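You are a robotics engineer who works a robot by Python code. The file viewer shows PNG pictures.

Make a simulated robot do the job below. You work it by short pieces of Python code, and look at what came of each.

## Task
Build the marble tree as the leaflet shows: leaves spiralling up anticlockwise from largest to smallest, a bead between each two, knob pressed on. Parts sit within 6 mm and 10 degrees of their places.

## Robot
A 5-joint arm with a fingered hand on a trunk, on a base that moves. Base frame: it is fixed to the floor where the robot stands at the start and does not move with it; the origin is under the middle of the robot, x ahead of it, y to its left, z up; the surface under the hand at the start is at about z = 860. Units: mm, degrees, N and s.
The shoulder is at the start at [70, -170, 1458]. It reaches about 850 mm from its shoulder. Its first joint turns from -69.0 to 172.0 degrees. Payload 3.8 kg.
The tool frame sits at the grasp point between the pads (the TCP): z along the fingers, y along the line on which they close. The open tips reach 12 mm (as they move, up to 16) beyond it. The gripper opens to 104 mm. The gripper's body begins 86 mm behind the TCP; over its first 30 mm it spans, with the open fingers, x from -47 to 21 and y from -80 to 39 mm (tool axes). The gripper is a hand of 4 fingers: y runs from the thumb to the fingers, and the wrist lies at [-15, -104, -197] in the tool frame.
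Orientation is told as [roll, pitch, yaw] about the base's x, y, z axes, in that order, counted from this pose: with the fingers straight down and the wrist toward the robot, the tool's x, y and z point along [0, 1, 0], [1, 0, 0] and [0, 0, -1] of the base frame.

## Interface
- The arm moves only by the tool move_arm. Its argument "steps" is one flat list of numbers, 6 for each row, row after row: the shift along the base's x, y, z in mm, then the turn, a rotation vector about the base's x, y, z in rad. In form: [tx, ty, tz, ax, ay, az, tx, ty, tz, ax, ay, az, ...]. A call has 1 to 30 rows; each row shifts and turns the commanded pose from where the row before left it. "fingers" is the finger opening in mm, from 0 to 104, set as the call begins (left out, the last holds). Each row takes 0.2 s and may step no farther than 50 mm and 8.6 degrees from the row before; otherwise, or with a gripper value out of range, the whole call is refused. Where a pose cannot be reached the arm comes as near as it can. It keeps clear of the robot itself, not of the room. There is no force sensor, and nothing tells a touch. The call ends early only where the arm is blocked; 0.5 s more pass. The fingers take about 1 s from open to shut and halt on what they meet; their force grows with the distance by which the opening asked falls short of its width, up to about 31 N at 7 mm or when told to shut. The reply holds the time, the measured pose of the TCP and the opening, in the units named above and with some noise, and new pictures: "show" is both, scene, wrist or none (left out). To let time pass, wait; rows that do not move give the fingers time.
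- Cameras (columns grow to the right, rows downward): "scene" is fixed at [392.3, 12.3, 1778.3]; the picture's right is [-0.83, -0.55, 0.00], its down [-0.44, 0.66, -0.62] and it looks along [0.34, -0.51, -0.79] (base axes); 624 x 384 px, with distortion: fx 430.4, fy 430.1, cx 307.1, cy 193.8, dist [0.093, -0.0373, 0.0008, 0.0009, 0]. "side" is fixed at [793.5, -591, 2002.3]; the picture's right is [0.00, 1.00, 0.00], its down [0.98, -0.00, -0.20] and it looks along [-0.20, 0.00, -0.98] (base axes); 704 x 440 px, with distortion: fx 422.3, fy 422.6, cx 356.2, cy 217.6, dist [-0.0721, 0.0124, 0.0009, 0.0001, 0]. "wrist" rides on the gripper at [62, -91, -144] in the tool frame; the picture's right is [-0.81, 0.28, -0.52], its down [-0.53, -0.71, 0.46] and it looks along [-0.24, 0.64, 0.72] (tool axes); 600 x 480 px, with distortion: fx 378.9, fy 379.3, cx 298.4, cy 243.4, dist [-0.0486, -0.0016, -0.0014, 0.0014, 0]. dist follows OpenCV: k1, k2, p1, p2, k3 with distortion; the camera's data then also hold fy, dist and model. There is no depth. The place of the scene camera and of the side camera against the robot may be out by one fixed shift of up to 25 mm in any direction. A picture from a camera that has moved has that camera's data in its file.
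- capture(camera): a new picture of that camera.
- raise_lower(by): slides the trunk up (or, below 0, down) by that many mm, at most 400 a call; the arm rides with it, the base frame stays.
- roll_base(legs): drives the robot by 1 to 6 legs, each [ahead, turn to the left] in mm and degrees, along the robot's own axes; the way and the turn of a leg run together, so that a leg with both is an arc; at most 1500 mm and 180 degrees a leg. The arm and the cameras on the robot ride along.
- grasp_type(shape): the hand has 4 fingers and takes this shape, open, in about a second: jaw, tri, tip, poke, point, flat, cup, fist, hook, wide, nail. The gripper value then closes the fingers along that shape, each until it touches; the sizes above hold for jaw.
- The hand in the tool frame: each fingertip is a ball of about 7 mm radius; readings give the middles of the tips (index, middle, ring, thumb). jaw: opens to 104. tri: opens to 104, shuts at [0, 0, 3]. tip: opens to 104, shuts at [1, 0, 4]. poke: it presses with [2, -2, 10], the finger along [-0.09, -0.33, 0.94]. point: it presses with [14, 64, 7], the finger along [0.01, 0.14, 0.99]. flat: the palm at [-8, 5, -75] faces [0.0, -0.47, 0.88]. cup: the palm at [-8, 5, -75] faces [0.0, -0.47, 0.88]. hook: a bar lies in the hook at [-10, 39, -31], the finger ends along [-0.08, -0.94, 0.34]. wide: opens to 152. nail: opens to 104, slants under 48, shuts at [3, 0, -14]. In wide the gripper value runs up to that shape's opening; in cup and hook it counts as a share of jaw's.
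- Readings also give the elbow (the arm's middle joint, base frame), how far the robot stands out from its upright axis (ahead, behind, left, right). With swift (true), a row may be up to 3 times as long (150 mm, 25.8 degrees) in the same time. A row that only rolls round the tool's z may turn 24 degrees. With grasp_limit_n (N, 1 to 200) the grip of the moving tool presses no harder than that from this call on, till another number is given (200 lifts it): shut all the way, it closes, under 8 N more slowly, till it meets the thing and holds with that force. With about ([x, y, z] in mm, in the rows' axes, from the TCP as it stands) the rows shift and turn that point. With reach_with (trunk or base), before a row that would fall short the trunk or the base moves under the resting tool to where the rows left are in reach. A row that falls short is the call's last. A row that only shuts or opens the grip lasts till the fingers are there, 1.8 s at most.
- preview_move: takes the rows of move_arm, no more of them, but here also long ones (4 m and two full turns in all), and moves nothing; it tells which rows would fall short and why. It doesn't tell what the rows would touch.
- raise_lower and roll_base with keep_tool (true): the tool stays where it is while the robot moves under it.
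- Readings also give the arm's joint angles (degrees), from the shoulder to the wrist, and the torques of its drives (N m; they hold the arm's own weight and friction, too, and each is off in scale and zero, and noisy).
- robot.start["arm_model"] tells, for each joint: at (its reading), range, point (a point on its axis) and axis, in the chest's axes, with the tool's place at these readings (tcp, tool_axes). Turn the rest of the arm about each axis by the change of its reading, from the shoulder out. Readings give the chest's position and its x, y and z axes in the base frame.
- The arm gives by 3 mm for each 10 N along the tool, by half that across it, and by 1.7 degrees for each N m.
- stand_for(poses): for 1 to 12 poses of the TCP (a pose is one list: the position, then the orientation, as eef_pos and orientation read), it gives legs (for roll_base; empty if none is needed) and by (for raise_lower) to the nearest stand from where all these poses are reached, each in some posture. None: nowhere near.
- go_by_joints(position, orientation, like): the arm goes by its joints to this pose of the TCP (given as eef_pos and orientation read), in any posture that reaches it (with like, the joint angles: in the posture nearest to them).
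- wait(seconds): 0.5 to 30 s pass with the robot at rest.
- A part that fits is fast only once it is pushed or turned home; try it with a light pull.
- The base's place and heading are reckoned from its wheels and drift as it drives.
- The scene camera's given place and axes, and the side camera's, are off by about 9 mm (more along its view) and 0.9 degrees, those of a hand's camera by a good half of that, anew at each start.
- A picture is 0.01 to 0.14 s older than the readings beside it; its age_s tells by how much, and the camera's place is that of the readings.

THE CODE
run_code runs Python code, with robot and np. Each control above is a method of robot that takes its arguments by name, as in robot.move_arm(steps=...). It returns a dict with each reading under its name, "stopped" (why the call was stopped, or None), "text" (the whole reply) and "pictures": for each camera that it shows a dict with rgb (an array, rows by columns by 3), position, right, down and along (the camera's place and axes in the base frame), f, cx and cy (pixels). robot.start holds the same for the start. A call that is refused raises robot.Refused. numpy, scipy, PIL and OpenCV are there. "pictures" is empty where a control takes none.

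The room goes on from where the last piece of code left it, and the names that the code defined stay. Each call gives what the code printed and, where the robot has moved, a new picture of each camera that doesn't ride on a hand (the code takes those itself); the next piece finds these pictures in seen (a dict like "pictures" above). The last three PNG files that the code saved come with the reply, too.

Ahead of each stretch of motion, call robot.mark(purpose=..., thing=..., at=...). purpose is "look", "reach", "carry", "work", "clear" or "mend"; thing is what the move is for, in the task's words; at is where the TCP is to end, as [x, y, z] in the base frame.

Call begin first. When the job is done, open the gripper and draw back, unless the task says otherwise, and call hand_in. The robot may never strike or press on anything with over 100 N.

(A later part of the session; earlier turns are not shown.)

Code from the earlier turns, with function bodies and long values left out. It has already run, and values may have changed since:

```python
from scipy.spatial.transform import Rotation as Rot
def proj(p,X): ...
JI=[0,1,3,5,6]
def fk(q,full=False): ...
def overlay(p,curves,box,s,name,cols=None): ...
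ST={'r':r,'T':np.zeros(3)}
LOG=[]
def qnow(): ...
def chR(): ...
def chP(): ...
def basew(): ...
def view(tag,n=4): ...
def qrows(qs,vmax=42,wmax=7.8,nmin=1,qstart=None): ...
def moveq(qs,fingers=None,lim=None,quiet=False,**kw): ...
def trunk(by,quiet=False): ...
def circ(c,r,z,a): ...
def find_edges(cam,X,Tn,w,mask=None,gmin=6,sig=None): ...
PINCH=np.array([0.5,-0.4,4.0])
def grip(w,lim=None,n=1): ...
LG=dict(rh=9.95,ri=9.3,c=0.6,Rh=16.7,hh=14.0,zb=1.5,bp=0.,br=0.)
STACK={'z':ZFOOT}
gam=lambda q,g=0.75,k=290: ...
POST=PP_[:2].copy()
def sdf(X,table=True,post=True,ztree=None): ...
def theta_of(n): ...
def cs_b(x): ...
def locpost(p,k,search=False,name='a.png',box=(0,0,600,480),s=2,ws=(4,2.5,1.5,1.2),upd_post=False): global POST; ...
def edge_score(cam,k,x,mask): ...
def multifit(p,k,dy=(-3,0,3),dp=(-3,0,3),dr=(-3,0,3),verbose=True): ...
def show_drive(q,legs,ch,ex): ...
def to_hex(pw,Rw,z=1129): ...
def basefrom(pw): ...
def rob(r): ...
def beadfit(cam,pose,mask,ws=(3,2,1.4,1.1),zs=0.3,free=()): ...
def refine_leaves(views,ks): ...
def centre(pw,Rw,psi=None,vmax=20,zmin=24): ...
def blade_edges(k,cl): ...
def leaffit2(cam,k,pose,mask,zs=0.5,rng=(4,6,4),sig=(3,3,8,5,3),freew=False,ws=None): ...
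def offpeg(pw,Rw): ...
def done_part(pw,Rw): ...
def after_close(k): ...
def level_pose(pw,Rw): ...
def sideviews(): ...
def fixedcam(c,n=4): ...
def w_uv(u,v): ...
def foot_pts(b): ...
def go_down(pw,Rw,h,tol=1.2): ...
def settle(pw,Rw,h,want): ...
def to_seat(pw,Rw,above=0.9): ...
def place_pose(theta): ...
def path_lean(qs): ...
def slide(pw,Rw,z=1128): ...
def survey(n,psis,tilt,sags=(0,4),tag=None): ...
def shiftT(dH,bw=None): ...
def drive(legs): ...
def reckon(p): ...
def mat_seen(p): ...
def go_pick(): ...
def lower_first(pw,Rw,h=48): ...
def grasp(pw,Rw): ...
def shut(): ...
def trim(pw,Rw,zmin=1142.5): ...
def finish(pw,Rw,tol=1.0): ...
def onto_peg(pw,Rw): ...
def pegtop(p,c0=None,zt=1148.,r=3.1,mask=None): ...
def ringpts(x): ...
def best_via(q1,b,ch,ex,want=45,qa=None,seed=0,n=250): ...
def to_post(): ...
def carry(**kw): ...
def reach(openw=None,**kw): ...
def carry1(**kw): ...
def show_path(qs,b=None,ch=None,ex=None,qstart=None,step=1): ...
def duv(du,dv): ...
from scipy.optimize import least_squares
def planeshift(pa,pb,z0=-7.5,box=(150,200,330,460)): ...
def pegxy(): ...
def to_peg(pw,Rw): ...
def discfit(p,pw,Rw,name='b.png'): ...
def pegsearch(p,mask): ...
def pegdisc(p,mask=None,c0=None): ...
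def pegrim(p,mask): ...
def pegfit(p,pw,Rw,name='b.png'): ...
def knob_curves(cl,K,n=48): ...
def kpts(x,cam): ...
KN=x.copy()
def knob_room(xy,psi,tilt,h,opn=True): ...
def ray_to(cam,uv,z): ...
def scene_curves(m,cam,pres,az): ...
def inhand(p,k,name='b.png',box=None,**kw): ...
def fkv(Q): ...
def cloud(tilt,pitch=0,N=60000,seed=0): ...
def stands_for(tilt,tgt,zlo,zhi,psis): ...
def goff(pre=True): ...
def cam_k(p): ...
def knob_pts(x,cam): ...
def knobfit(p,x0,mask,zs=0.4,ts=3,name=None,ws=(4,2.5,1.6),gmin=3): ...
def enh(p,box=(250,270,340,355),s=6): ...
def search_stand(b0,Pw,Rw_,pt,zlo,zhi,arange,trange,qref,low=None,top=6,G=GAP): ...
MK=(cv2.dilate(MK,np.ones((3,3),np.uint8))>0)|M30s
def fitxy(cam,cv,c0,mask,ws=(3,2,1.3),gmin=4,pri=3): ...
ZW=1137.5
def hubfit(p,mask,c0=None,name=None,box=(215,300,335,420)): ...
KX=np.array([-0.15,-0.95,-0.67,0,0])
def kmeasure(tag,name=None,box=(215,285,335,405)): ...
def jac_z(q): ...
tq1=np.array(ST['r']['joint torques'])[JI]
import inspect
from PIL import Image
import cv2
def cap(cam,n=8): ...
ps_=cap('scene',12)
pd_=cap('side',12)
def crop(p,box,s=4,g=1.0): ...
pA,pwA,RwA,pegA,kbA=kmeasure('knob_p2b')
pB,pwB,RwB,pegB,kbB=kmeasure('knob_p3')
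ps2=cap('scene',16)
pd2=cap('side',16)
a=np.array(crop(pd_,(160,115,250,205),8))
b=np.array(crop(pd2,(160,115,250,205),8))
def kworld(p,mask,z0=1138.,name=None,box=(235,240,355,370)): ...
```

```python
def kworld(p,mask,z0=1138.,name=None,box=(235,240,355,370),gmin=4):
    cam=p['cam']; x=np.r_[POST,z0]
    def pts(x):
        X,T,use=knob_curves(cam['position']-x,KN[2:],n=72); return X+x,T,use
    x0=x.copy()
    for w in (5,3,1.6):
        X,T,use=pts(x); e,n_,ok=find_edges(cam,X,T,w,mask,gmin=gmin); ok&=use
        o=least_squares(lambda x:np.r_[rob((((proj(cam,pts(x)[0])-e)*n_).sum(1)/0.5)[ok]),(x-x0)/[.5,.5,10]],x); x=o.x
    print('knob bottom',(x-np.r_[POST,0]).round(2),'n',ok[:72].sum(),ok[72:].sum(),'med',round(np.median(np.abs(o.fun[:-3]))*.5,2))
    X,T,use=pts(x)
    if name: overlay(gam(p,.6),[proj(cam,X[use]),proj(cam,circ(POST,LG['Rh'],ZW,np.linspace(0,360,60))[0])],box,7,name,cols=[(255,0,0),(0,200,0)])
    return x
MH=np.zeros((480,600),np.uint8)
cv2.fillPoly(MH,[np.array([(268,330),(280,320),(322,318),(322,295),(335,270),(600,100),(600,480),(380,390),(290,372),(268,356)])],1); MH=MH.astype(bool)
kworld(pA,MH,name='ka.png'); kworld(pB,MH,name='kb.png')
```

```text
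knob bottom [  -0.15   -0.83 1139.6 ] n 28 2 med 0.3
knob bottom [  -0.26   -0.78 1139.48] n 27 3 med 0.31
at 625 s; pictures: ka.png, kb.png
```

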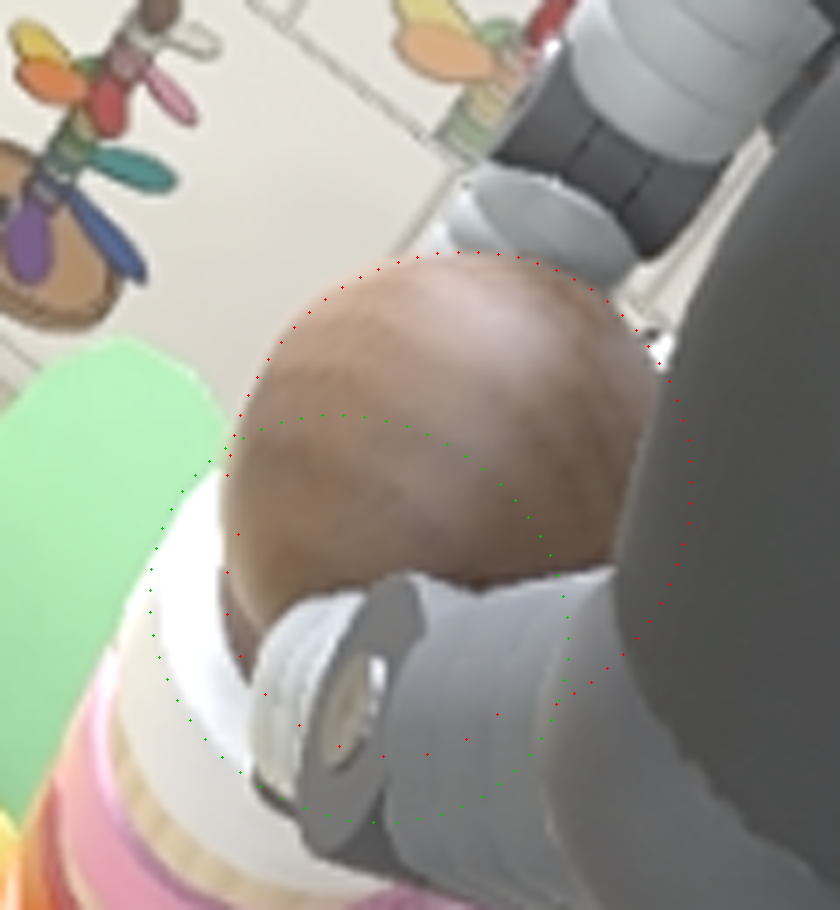

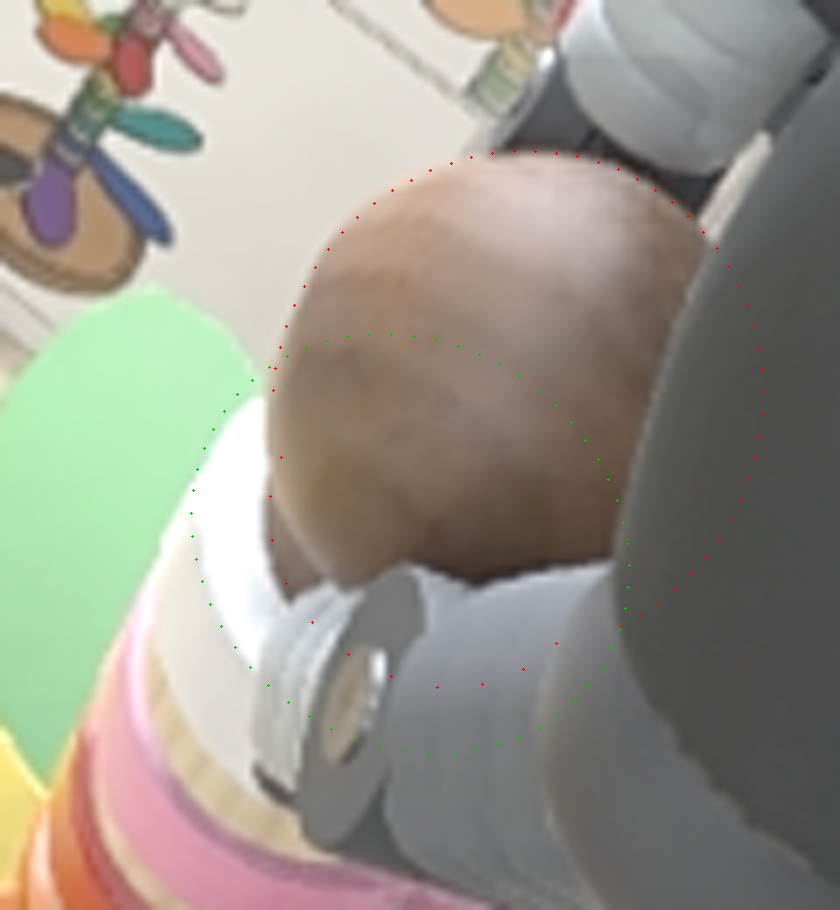

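```python
robot.mark(purpose="work",thing="knob",at=[536.4,-930.1,1152.0])
r=grip(0,4)
print(r['eef_pos'],r['grip_width'],'dtq',np.array(r['joint torques'])[JI]-tq1)
r=trunk(5)
print(r['chest position'],r['eef_pos'],r['fingertips'][0],r['fingertips'][3],'dtq',np.array(r['joint torques'])[JI]-tq1)
pC=view('knob_pull1',16); pC['mask']=MK; pwC,RwC=locpost(pC,None,name=None); print(pwC)
kworld(pC,MH,name='kc.png')
ps3=cap('scene',16)
a=np.array(crop(ps2,(470,30,560,120),8)); b=np.array(crop(ps3,(470,30,560,120),8))
Image.fromarray(np.hstack([a,b])).save('cmp_s.png')
```

```text
t 625.6 stopped None tcp [536.7, -930.4, 1147.3] [15.0, -0.3, 3.3] w 22.9 q [-47.3 116.2  69.2  28.7 131.8] chest [-85.2, -504.8, 1401.6] H 11.2
tips [-0.1, 15.0, 3.3] [0.1, -18.4, 2.8] tq [8.17, 9.77, 1.09, -2.37, 0.22, 0.15, 0.19]
[536.7, -930.4, 1147.3] 22.9 dtq [-2.04 -0.19  0.34  0.27  0.02]
t 626.4 stopped None tcp [538.1, -931.3, 1149.4] [15.2, -0.1, 3.4] w 21.5 q [-47.3 116.1  69.5  28.6 131.6] chest [-83.6, -505.9, 1404.8] H 11.19
[-83.6, -505.9, 1404.8] [538.1, -931.3, 1149.4] [0.2, 15.7, 3.9] [0.2, -19.0, 2.5] dtq [ 2.04  1.72 -0.91  0.22  0.14]
locpost [-1.27  0.15  0.32 -0.02  0.02 -0.03 -0.14 -0.59  0.   -0.07 -0.13] n [0, 13, 18, 60] med 0.26 T [ 1.14  6.96 -2.81]
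[ 492.57 -949.04 1149.13]
knob bottom [  -0.19   -0.62 1139.37] n 26 3 med 0.24
at 626 s; pictures: scene, side, kc.png, cmp_s.png
```

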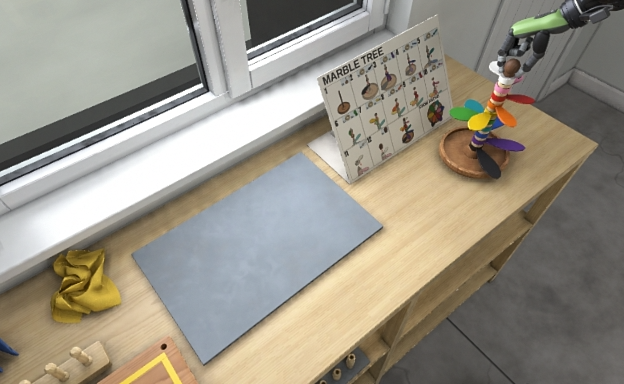

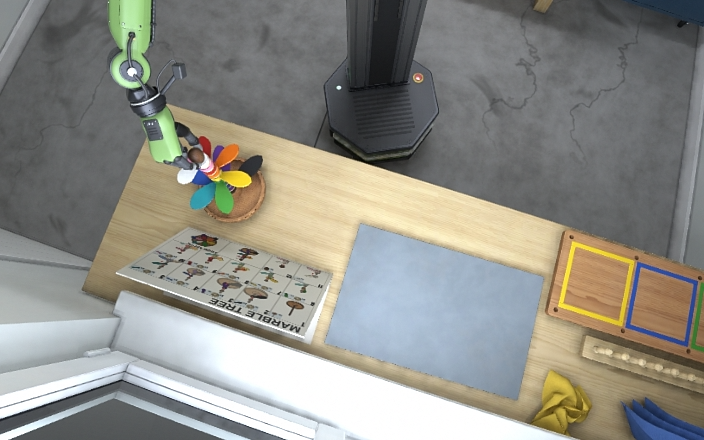

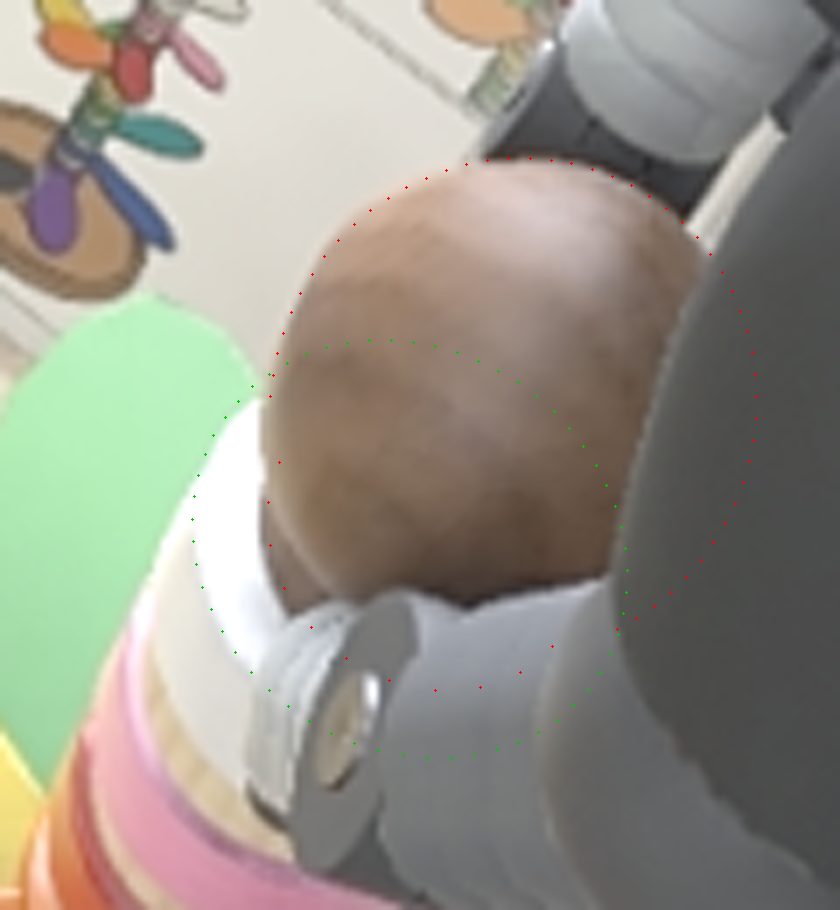

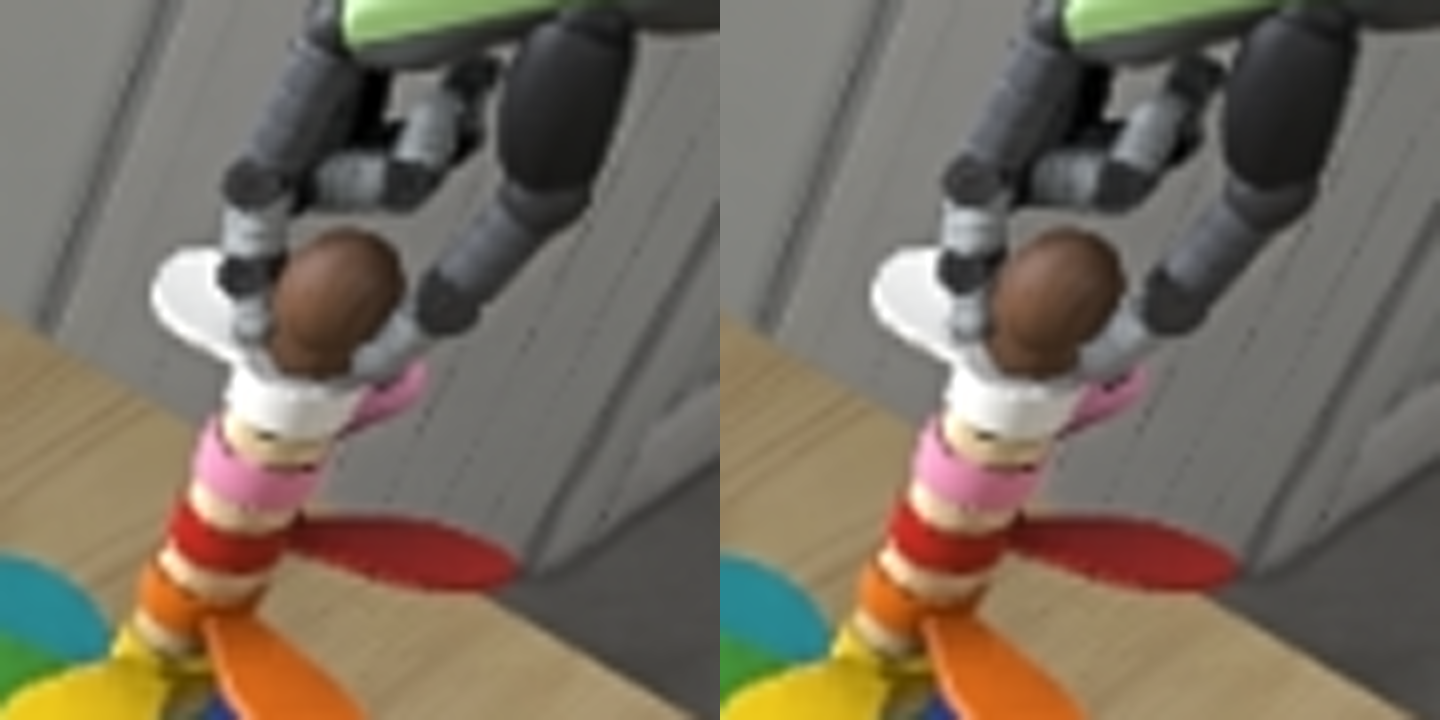

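```python
print({k:(np.round(v,1) if np.ndim(v)<2 and not isinstance(v,(dict,str)) else '...') for k,v in LG.items()})
seenw={}
for r in LOG:
    if r.get('shape')=='tip':
        w=int(round(r['grip_width']/4)*4); seenw.setdefault(w,[]).append(np.r_[r['fingertips'][0],r['fingertips'][3]])
for w in sorted(seenw): print(w,len(seenw[w]),np.median(seenw[w],0).round(1))
print('PINCH',PINCH,'basew',basew(),'q',qnow(),'theta white',theta_of(18),'STACK',STACK.get('z'))
```

```text
{'rh': np.float64(10.4), 'ri': np.float64(9.8), 'c': np.float64(0.6), 'Rh': np.float64(16.8), 'hh': np.float64(14.0), 'zb': np.float64(-0.2), 'bp': np.float64(0.0), 'br': np.float64(-9.5), 'th': np.float64(3.0)}
20 18 [  0.   17.7   4.6  -0.2 -21.2   2.8]
24 63 [ -0.1  18.4   4.    0.5 -21.5   2.9]
28 95 [  0.2  20.    4.    0.6 -22.    3. ]
32 9 [  1.1  20.7   3.9   1.1 -22.5   3. ]
36 1 [  0.   24.7   4.2   0.4 -24.6   2.6]
44 40 [  0.   29.4   4.1  -0.1 -30.    2.8]
48 93 [  0.1  31.1   4.1   0.1 -32.1   3.1]
52 4 [ -0.4  31.8   3.9  -0.2 -34.1   3.5]
104 1 [  0.9  58.7   1.9  -0.3 -59.9   1.7]
PINCH [ 0.5 -0.4  4. ] basew [-107.13 -494.24    8.39] q [-47.3 116.1  69.5  28.6 131.6] theta white 676.7 STACK 1136.0
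at 626 s; pictures: none, as the robot has not moved
```

```python
tq_pull=np.array(ST['r']['joint torques'])[JI]
robot.mark(purpose="clear",thing="knob",at=[538.1,-931.3,1220.0])
r=grip(50)
print(r['chest position'],r['eef_pos'],r['grip_width'],'pull - free',tq_pull-np.array(r['joint torques'])[JI],'free - tq1',np.array(r['joint torques'])[JI]-tq1)
pD=view('knob_free',16); pD['mask']=MK; pwD,RwD=locpost(pD,None,name=None); print(pwD)
MH2=np.zeros((480,600),np.uint8)
cv2.fillPoly(MH2,[np.array([(255,352),(322,340),(326,295),(335,270),(600,100),(600,480),(380,410),(255,410)])],1); MH2=MH2.astype(bool)
kworld(pD,MH2,name='kd.png')
ps4=cap('scene',16)
a=np.array(crop(ps3,(470,30,560,120),8)); b=np.array(crop(ps4,(470,30,560,120),8))
Image.fromarray(np.hstack([a,b])).save('cmp_s.png')
```

```text
t 628.0 stopped None tcp [536.5, -929.8, 1149.5] [15.1, -0.2, 3.6] w 49.1 q [-47.3 116.2  69.2  28.9 131.8] chest [-85.3, -504.9, 1405.7] H 11.19
tips [0.4, 31.8, 4.3] [-0.6, -32.2, 3.4] tq [10.25, 9.92, 1.06, -2.94, 0.23, -0.03, 0.22]
[-85.3, -504.9, 1405.7] [536.5, -929.8, 1149.5] 49.1 pull - free [ 2.    1.76 -0.68  0.13  0.09] free - tq1 [ 0.04 -0.04 -0.23  0.09  0.05]
locpost [ 0.74 -1.55  0.46 -0.02  0.01 -0.   -0.19 -0.61 -0.   -0.13 -0.1 ] n [0, 12, 18, 59] med 0.28 T [ 2.13  6.06 -2.81]
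[ 492.96 -948.96 1150.38]
knob bottom [  -0.87   -0.35 1139.88] n 29 10 med 0.45
at 628 s; pictures: scene, side, kd.png, cmp_s.png
```

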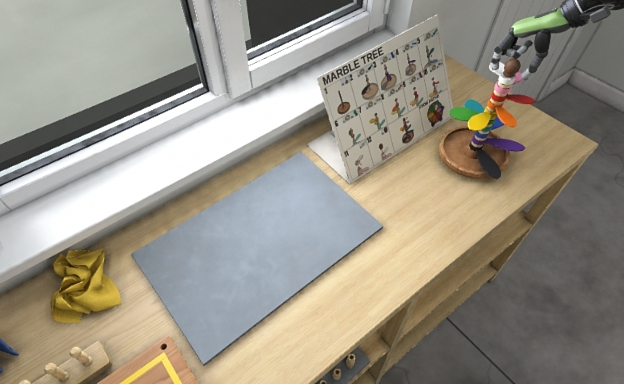

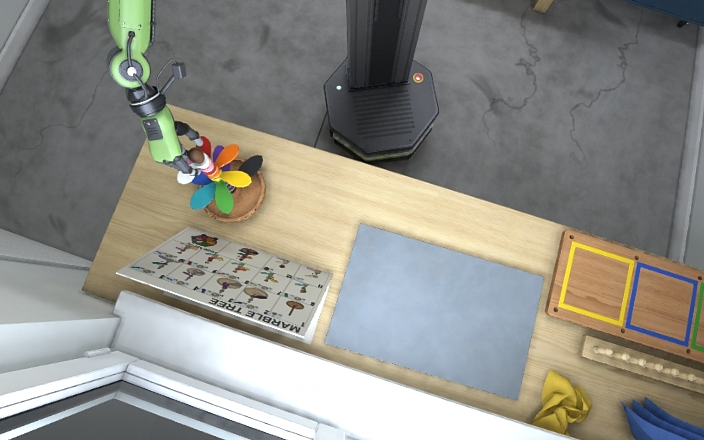

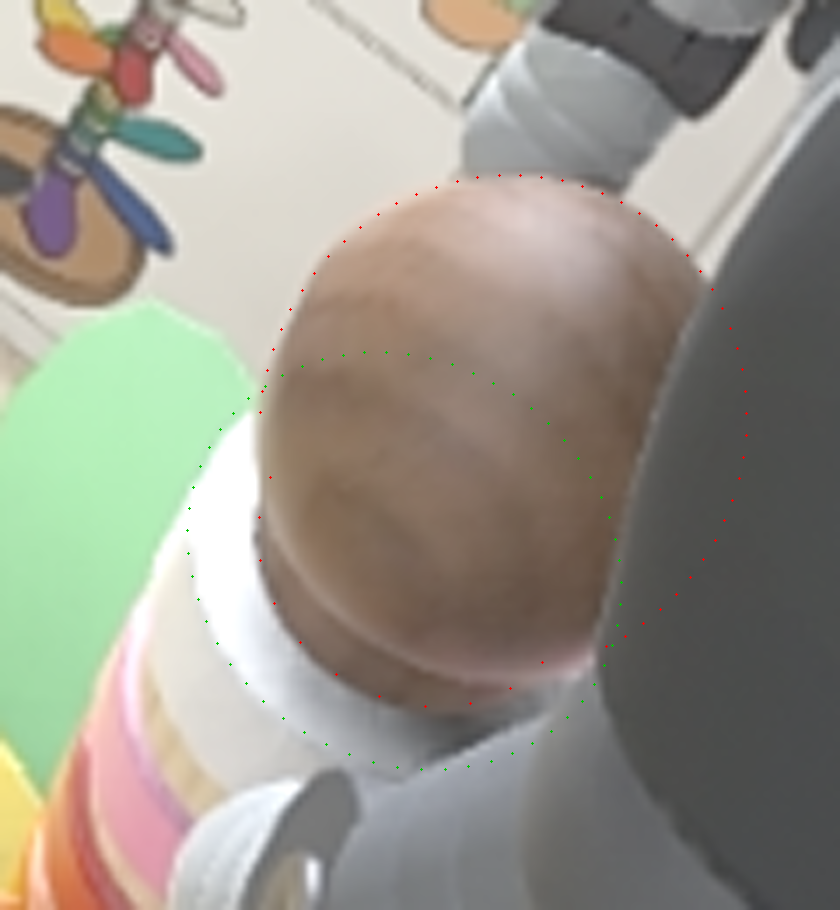

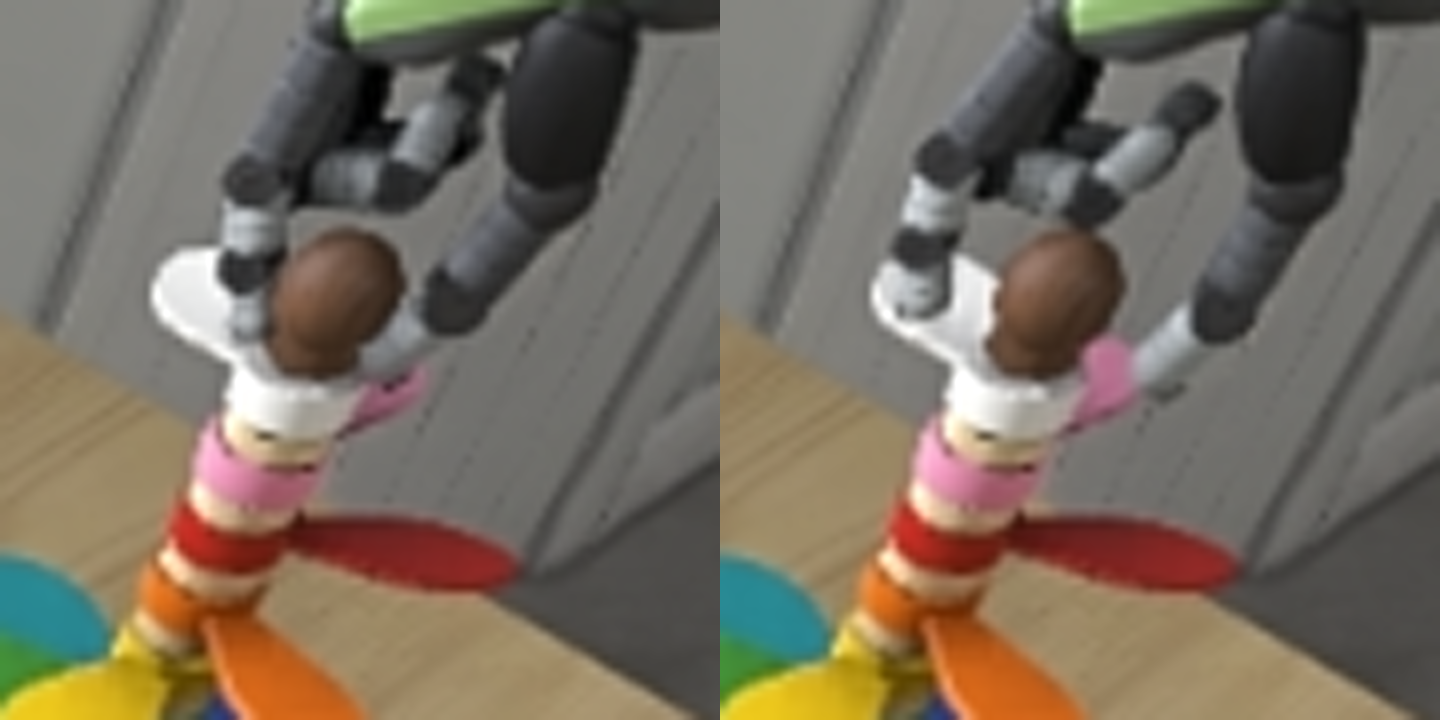

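```python
q=qnow(); p0,R0_=fk(q); J=[]
for i in range(5):
    dq=np.zeros(5); dq[i]=0.01; p1,R1=fk(q+dq); J.append((p1+R1@PINCH-p0-R0_@PINCH)/np.radians(0.01)/1000)
J=np.array(J); print(J.round(3))
for nm,d in (('pull',tq_pull-np.array(ST['r']['joint torques'])[JI]),('press',np.array([2.46,5.49,0.42,-0.08,-0.09])-tq1)):
    F,res,_,_=np.linalg.lstsq(J,d,rcond=None); print(nm,'force by the hand',F.round(1),'resid',(J@F-d).round(2))
# joint fit: hub rim, collar foot and knob outline with one shared axis
def jointfit(p,mask,name=None,box=(235,240,355,370)):
    cam=p['cam']; az=np.degrees(np.arctan2(*(cam['position'][:2]-POST)[::-1]))
    def pts(x):
        b=np.r_[x[:2],x[2]]; X,T,use=knob_curves(cam['position']-b,KN[2:],n=72)
        Xh,Th=circ(x[:2],LG['Rh'],ZW,az+np.linspace(-110,110,45))
        return np.r_[X+b,Xh],np.r_[T,Th],np.r_[use,np.ones(45,bool)]
    x=np.r_[POST,1139.]; x0=x.copy()
    for w in (3,2,1.4):
        X,T,use=pts(x); e,n_,ok=find_edges(cam,X,T,w,mask,gmin=4); ok&=use
        o=least_squares(lambda x:np.r_[rob((((proj(cam,pts(x)[0])-e)*n_).sum(1)/0.5)[ok]),(x-x0)/[3,3,10]],x); x=o.x
    res=((proj(cam,pts(x)[0])-e)*n_).sum(1)
    print('axis',(x[:2]-POST).round(2),'knob bottom over hub top',round(x[2]-ZW,2),'n',ok[:72].sum(),ok[72:83].sum(),ok[83:].sum(),'res',[np.round(np.median(res[s][ok[s]]),2) for s in (slice(0,72),slice(72,83),slice(83,None))])
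    if name: overlay(gam(p,.8),[proj(cam,pts(x)[0][use]),e[ok]],box,8,name,cols=[(255,0,0),(0,200,0)])
    return x
jointfit(pD,MH2,'kj.png')
```

```text
[[ 0.26  0.    0.46]
 [ 0.27  0.16  0.25]
 [-0.11  0.42 -0.18]
 [-0.12  0.19 -0.01]
 [ 0.02  0.03  0.02]]
pull force by the hand [1.9 0.9 3.6] resid [ 0.16 -0.19  0.17 -0.23  0.04]
press force by the hand [ -0.1  -0.4 -17.1] resid [-0.1   0.12 -0.11  0.15 -0.08]
axis [-0.32 -0.56] knob bottom over hub top 1.74 n 28 8 24 res [np.float64(0.04), np.float64(-1.17), np.float64(0.01)]
at 628 s; pictures: kj.png
```

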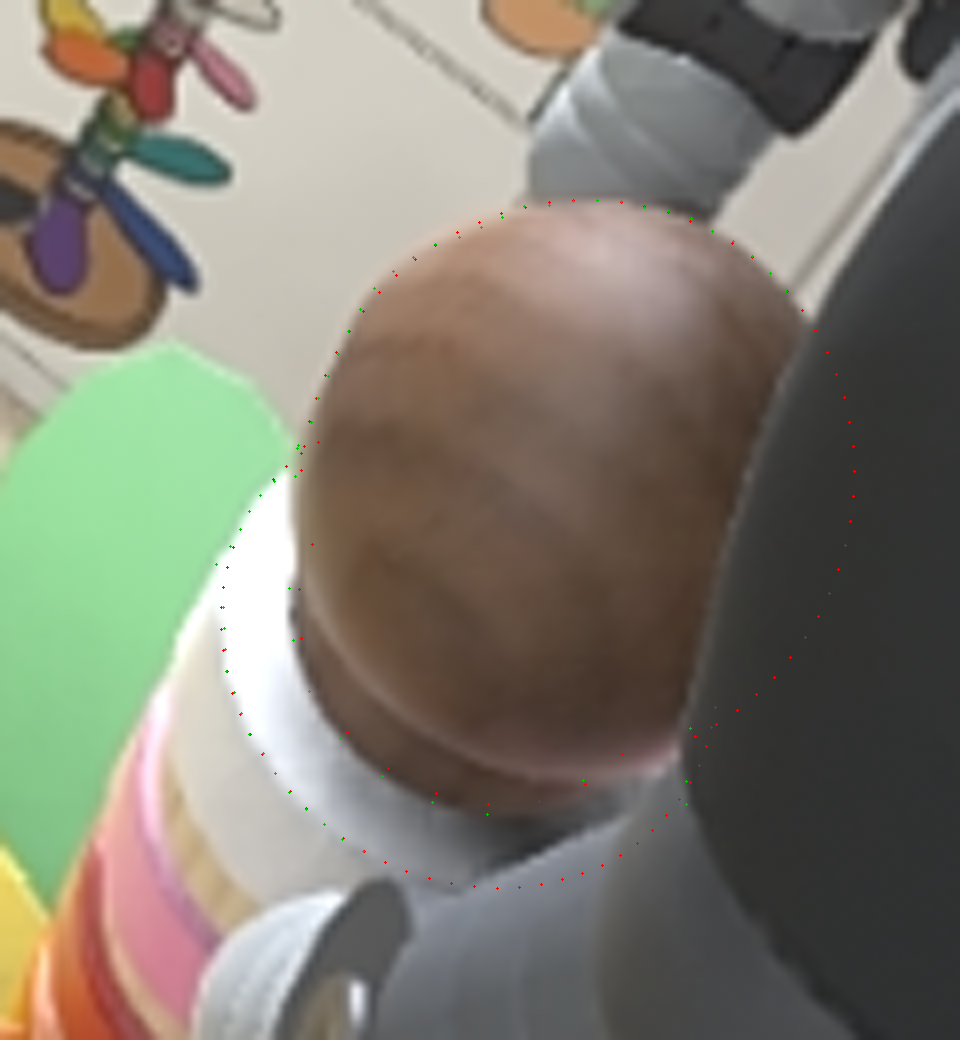

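```python
for p in (pA,pB,pC,pD): kworld(p,MH)
def edge_off(p,ctr,rad,angs):
    out=[]
    for a in np.radians(angs):
        n=np.array([np.cos(a),np.sin(a)]); s=np.arange(-3,3.01,.1); pts=np.array(ctr)+np.outer(rad+s,n)
        pr=cv2.remap(p['rgb'].astype(np.float32),pts[None,:,0].astype(np.float32),pts[None,:,1].astype(np.float32),cv2.INTER_CUBIC)[0]
        v=(pr[:,0]-pr[:,2])/(pr.sum(1)); v=(v-v[-8:].mean())/(v[:8].mean()-v[-8:].mean()); out.append(np.clip(v,0,1).sum()*.1)
    return np.array(out)
ang=np.array([-130,-110,-90,-70,-50,-30,-10])
base=edge_off(ps4,(512,65.5),7.5,ang)
for nm,p in (('17N',ps_),('2N',ps2),('pull',ps3)): print(nm,((edge_off(p,(512,65.5),7.5,ang)-base)*2.2).round(2),'mm')
for nm,p in (('17N',ps_),('2N',ps2),('pull',ps3)):
    for part,bx in (('stack',(485,85,512,118)),('dish',(438,140,480,180))):
        g=lambda q:np.ascontiguousarray(q['rgb'][bx[1]:bx[3],bx[0]:bx[2]].mean(2),np.float32)
        w=np.eye(2,3,dtype=np.float32); cv2.findTransformECC(g(ps4),g(p),w,cv2.MOTION_TRANSLATION,(3,100,1e-6),None,1); print(nm,part,(w[:,2]*2.4).round(2),end='  ')
    print()
```

```text
knob bottom [  -0.15   -0.83 1139.6 ] n 28 2 med 0.3
knob bottom [  -0.26   -0.78 1139.48] n 27 3 med 0.31
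knob bottom [  -0.19   -0.62 1139.37] n 26 3 med 0.24
knob bottom [  -0.2    -0.51 1139.12] n 27 2 med 0.35
17N [-0.45 -0.33 -0.71 -1.47  0.02 -0.14 -1.19] mm
2N [ 0.1  -0.07 -0.21 -1.35  0.07  0.2   0.09] mm
pull [ 0.21 -0.1  -0.25 -1.34  0.11  0.2   0.16] mm
17N stack [0.01 0.07]  17N dish [-0.04 -0.  ]  
2N stack [0.06 0.07]  2N dish [-0.01 -0.02]  
pull stack [0.03 0.02]  pull dish [0.03 0.05]
at 628 s; pictures: none, as the robot has not moved
```

```python
q0=qnow(); p0,R0_=fk(q0); print(p0.round(),chP())
def near(dp,qs):
    f=lambda q:np.r_[(fk(q)[0]-p0-dp),1.0*np.degrees(Rot.from_matrix(fk(q)[1]@R0_.T).as_rotvec()),0.3*(q-q0)]
    return least_squares(f,qs).x
qm=near(np.array([-60,0,15.]),q0); qe=near(np.array([-170,0,25.]),qm)
print(qm.round(1),qe.round(1),(fk(qe)[0]-p0).round())
show_path([qm,qe],ch=chP()[2]+68)
print(sdf(np.array([[*POST,1178.]]),ztree=1180))
rows,qk=qrows([qm,qe]); print(len(rows)); print(robot.preview_move(steps=rows.ravel().tolist())['text'])
```

```text
[ 408. -642. -356.] [ -85.3 -504.9 1405.7]
[-47.6 111.9  57.8  52.2 129.6] [-50.6 104.5  44.1  77.5 124.4] [-167.   -6.   21.]
[-47. 116.  68.  31. 132.] tcp [ 681. -911. 1119.] min 0 0 lean 14
[-47. 115.  65.  38. 131.] tcp [ 670. -917. 1122.] min 9 0 lean 11
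[-47. 113.  61.  46. 130.] tcp [ 652. -927. 1127.] min 24 0 lean 7
[-48. 112.  57.  54. 129.] tcp [ 631. -938. 1131.] min 44 0 lean 4
[-48. 110.  53.  62. 128.] tcp [ 605. -952. 1135.] min 68 1 lean 1
[-49. 107.  49.  70. 126.] tcp [ 574. -968. 1137.] min 97 1 lean 4
[-50. 105.  45.  75. 125.] tcp [ 548. -981. 1138.] min 122 1 lean 6
[-51. 105.  44.  77. 124.] tcp [ 537. -986. 1139.] min 132 1 lean 7
least 0
[0.]
8
would fall short: row 3, 4, 5, 6, 7, 8 (row 3: the arm can't take that pose from this posture; short by 12.0 mm and 2.0 degrees; no clear posture reaches the last pose from here; with reach_with the robot looks for a place from which the rows are in reach)
fingertips at the last pose, as now bent (base frame): [[404.0, -958.0, 1166.0], [381.0, -1003.0, 1204.0], [383.0, -1021.0, 1202.0], [341.0, -975.0, 1172.0]]
at 628 s; pictures: scene, side
```

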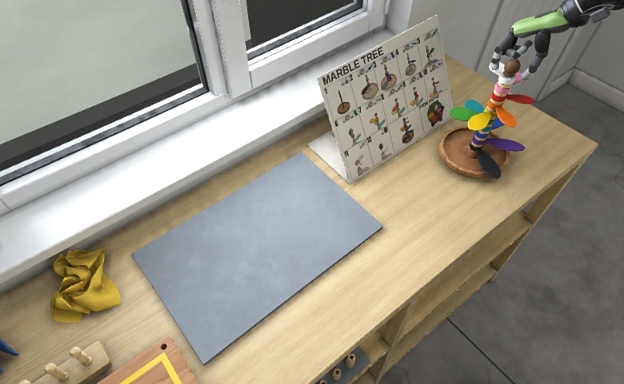

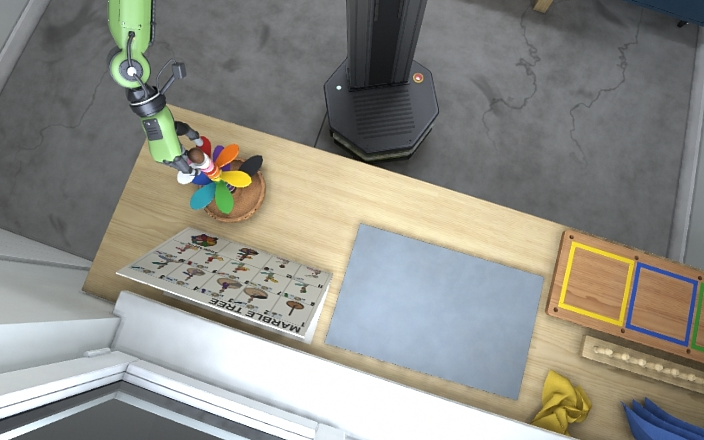

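```python
q0=np.array(robot.start['arm_model']['at'])[JI]
qS=qnow(); pS,RS=fk(qS); print('model tcp',(chR()@pS+chP()).round(1),'read',ST['r']['eef_pos'])
def near_(dp,qs):
    f_=lambda q:np.r_[(fk(q)[0]-pS-dp),1.0*np.degrees(Rot.from_matrix(fk(q)[1]@RS.T).as_rotvec()),0.3*(q-qS)]
    return least_squares(f_,qs).x
qm=near_(np.array([-60,-5,15.]),qS); qe=near_(np.array([-170,-15,25.]),qm)
print(qm.round(1),qe.round(1),(fk(qe)[0]-pS).round())
show_path([qm,qe],ch=chP()[2]+68)
rows,qk=qrows([qm,qe]); print(len(rows)); print(robot.preview_move(steps=rows.ravel().tolist())['text'])
```

```text
model tcp [ 536.2 -929.8 1150.8] read [536.5, -929.8, 1149.5]
[-44.4 108.8  61.1  50.8 126.7] [-46.7 101.   47.4  81.1 121.6] [-164.  -21.   21.]
[-47. 115.  68.  32. 131.] tcp [ 743. -767. 1221.] min 64 17 lean 2
[-46. 113.  66.  38. 130.] tcp [ 730. -775. 1227.] min 67 17 lean 5
[-45. 110.  63.  47. 128.] tcp [ 711. -787. 1231.] min 71 17 lean 9
[-44. 108.  59.  55. 126.] tcp [ 689. -801. 1233.] min 78 17 lean 13
[-45. 105.  56.  63. 124.] tcp [ 665. -816. 1235.] min 84 17 lean 18
[-45. 103.  52.  72. 123.] tcp [ 639. -833. 1237.] min 87 17 lean 22
[-46. 102.  49.  78. 122.] tcp [ 618. -847. 1239.] min 89 17 lean 25
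[-47. 101.  47.  81. 122.] tcp [ 609. -853. 1240.] min 90 17 lean 26
least 64
8
every row is in reach
fingertips at the last pose, as now bent (base frame): [[408.0, -969.0, 1166.0], [392.0, -1018.0, 1202.0], [395.0, -1036.0, 1198.0], [348.0, -993.0, 1172.0]]
at 628 s; pictures: scene, side
```

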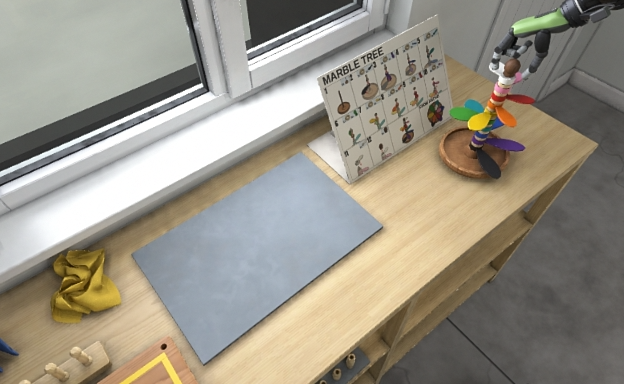

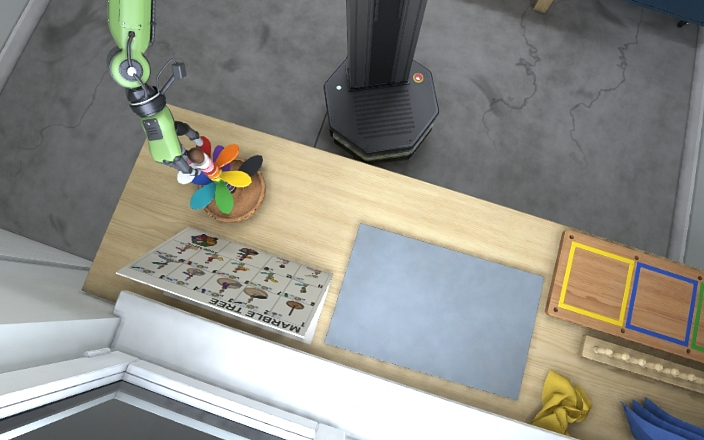

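```python
robot.mark(purpose="clear",thing="knob",at=[379.0,-981.0,1240.0])
r=trunk(68)
pE=view('above',12)
r=moveq([qm,qe],fingers=80)
pF=view('back',12)
ps5=cap('scene',16); pd5=cap('side',16)
Image.fromarray(np.hstack([np.array(crop(pE,(0,0,600,480),1.2)),np.array(crop(pF,(0,0,600,480),1.2))])).save('w_end.png')
Image.fromarray(np.hstack([np.array(crop(ps5,(420,40,560,190),5)),np.array(crop(pd5,(150,105,290,255),5))])).save('end.png')
```

```text
t 629.3 stopped None tcp [536.0, -931.6, 1217.2] [15.1, 0.0, 3.5] w 49.1 q [-47.5 116.2  69.3  28.6 131.7] chest [-84.6, -505.8, 1474.8] H 11.19
t 631.4 stopped None tcp [380.7, -982.3, 1242.4] [40.9, 4.7, 21.4] w 80.3 q [-46.6 101.2  47.   81.7 121.8] chest [-84.8, -505.2, 1473.8] H 11.19
at 631 s; pictures: scene, side, w_end.png, end.png
```

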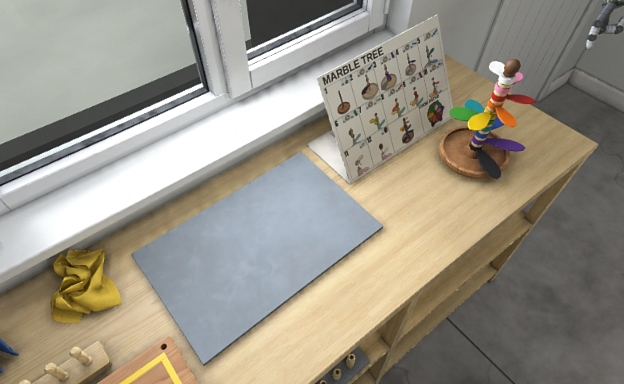

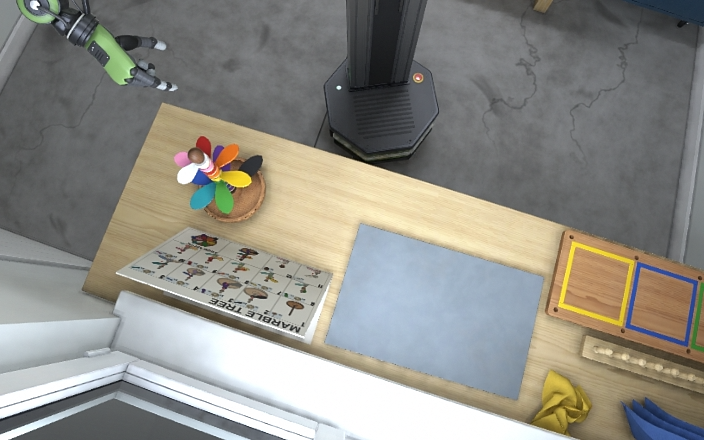

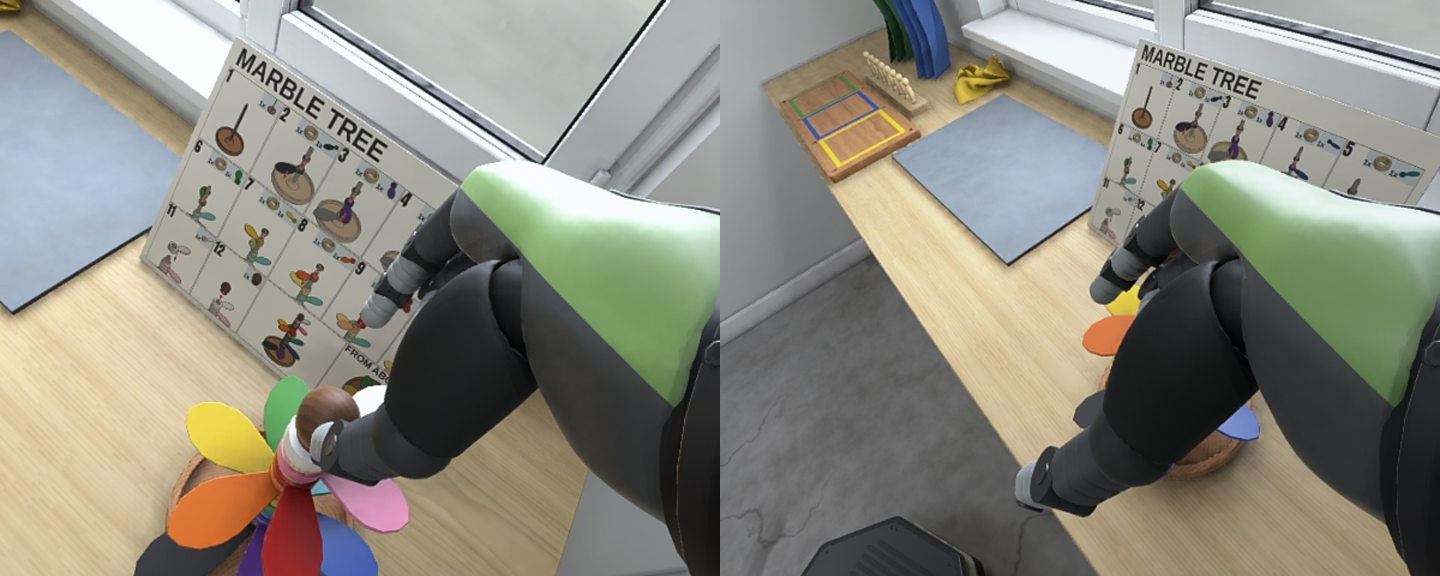

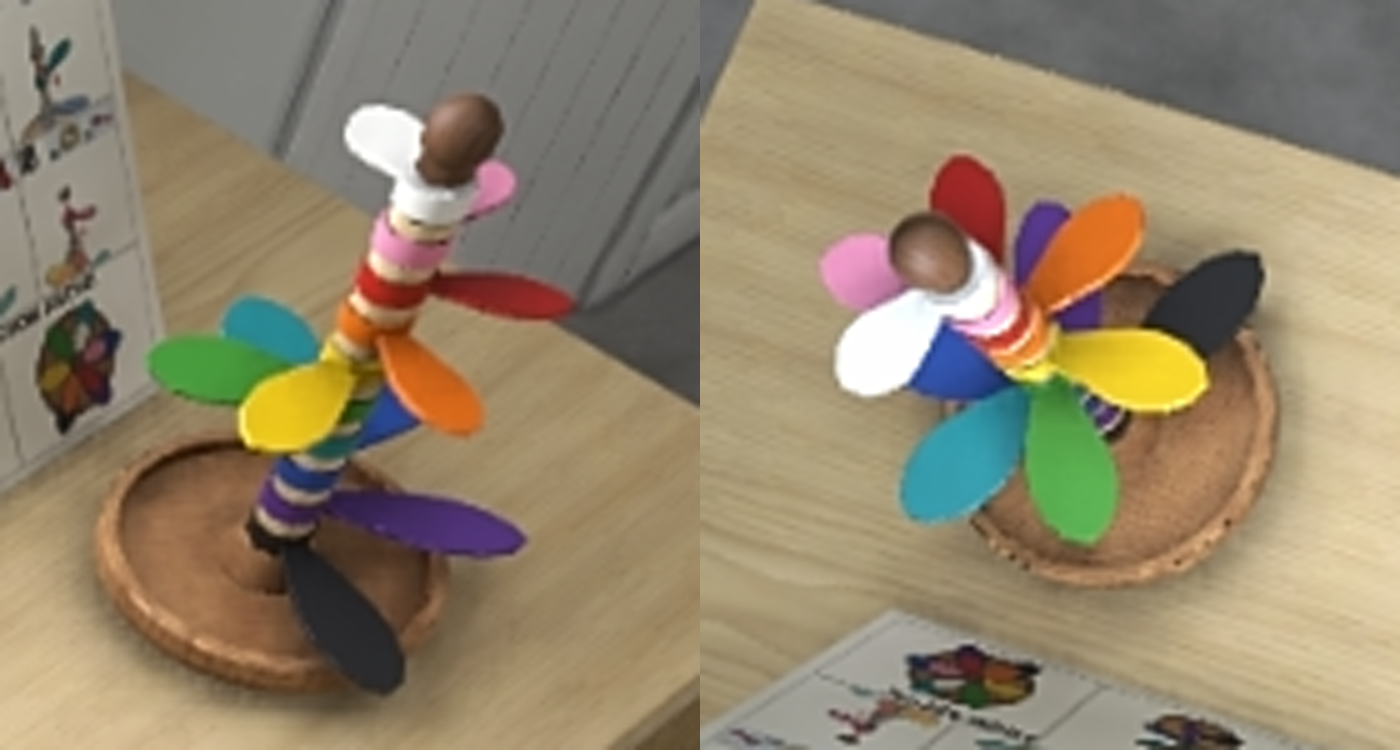

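```python
st=robot.start['pictures']; print(st.keys())
def dif(a_,b_):
    a_=cv2.GaussianBlur(np.float32(a_),(0,0),.8); b_=cv2.GaussianBlur(np.float32(b_),(0,0),.8); a_=a_*np.median(b_.reshape(-1,3)/(a_.reshape(-1,3)+1),0)
    return np.clip(np.abs(a_-b_)*4,0,255).astype(np.uint8)
im1=np.hstack([st['scene']['rgb'],dif(st['scene']['rgb'],ps5['rgb'])]); Image.fromarray(im1.astype(np.uint8)).save('d1.png')
if 'side' in st:
    im2=np.hstack([st['side']['rgb'],dif(st['side']['rgb'],pd5['rgb'])]); Image.fromarray(im2.astype(np.uint8)).save('d2.png')
dd=dif(ps4['rgb'],ps5['rgb']); Image.fromarray(cv2.resize(dd[30:190,420:560],None,fx=4,fy=4)).save('d3.png')
```

```text
dict_keys(['scene', 'wrist', 'side'])
at 631 s; pictures: d1.png, d2.png, d3.png
```

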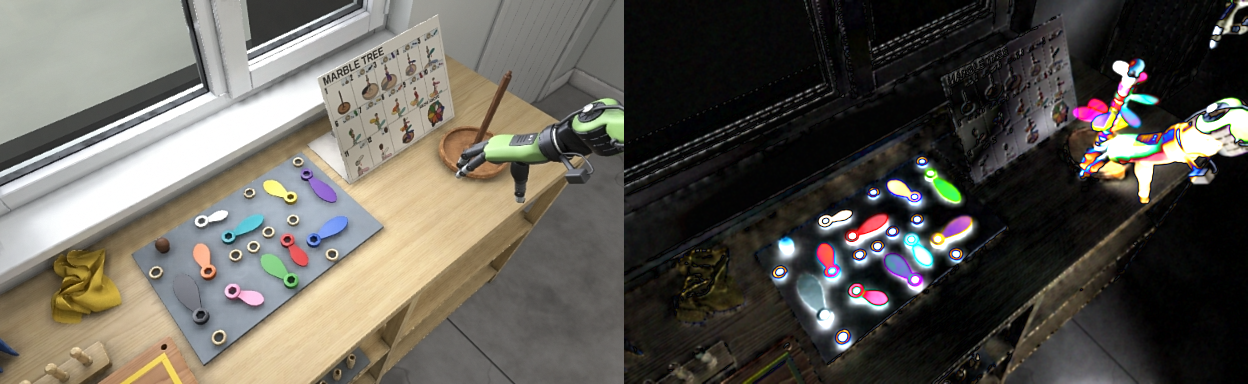

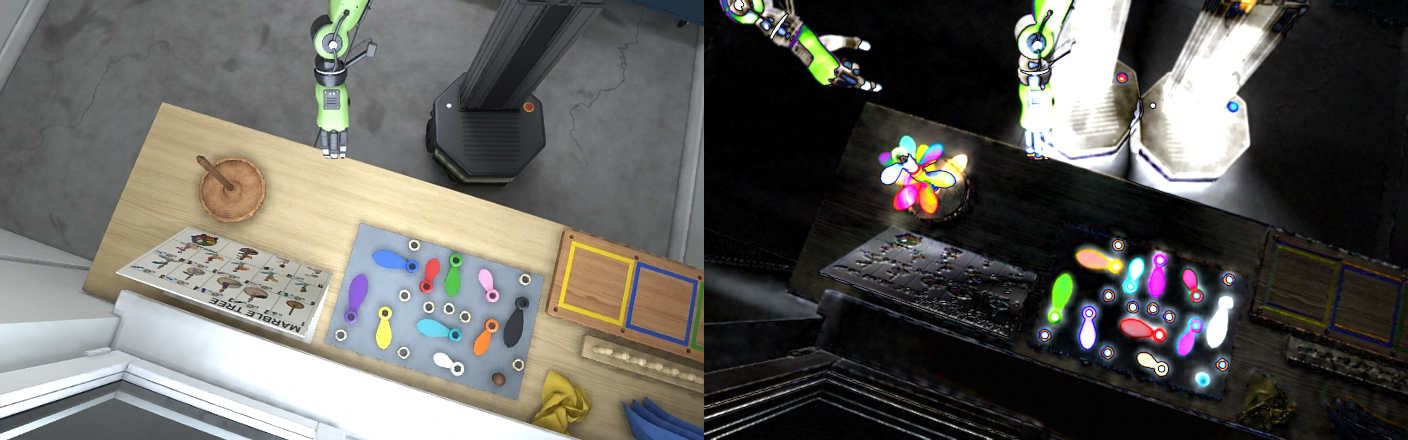

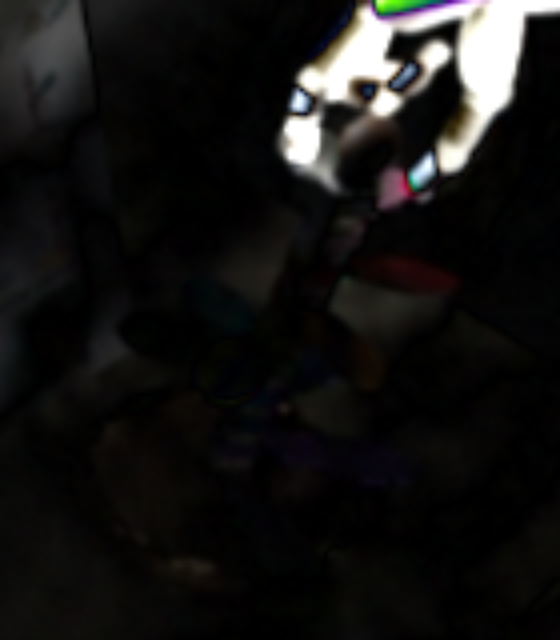

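Request:
hand_in()

```text
Handed in.
```

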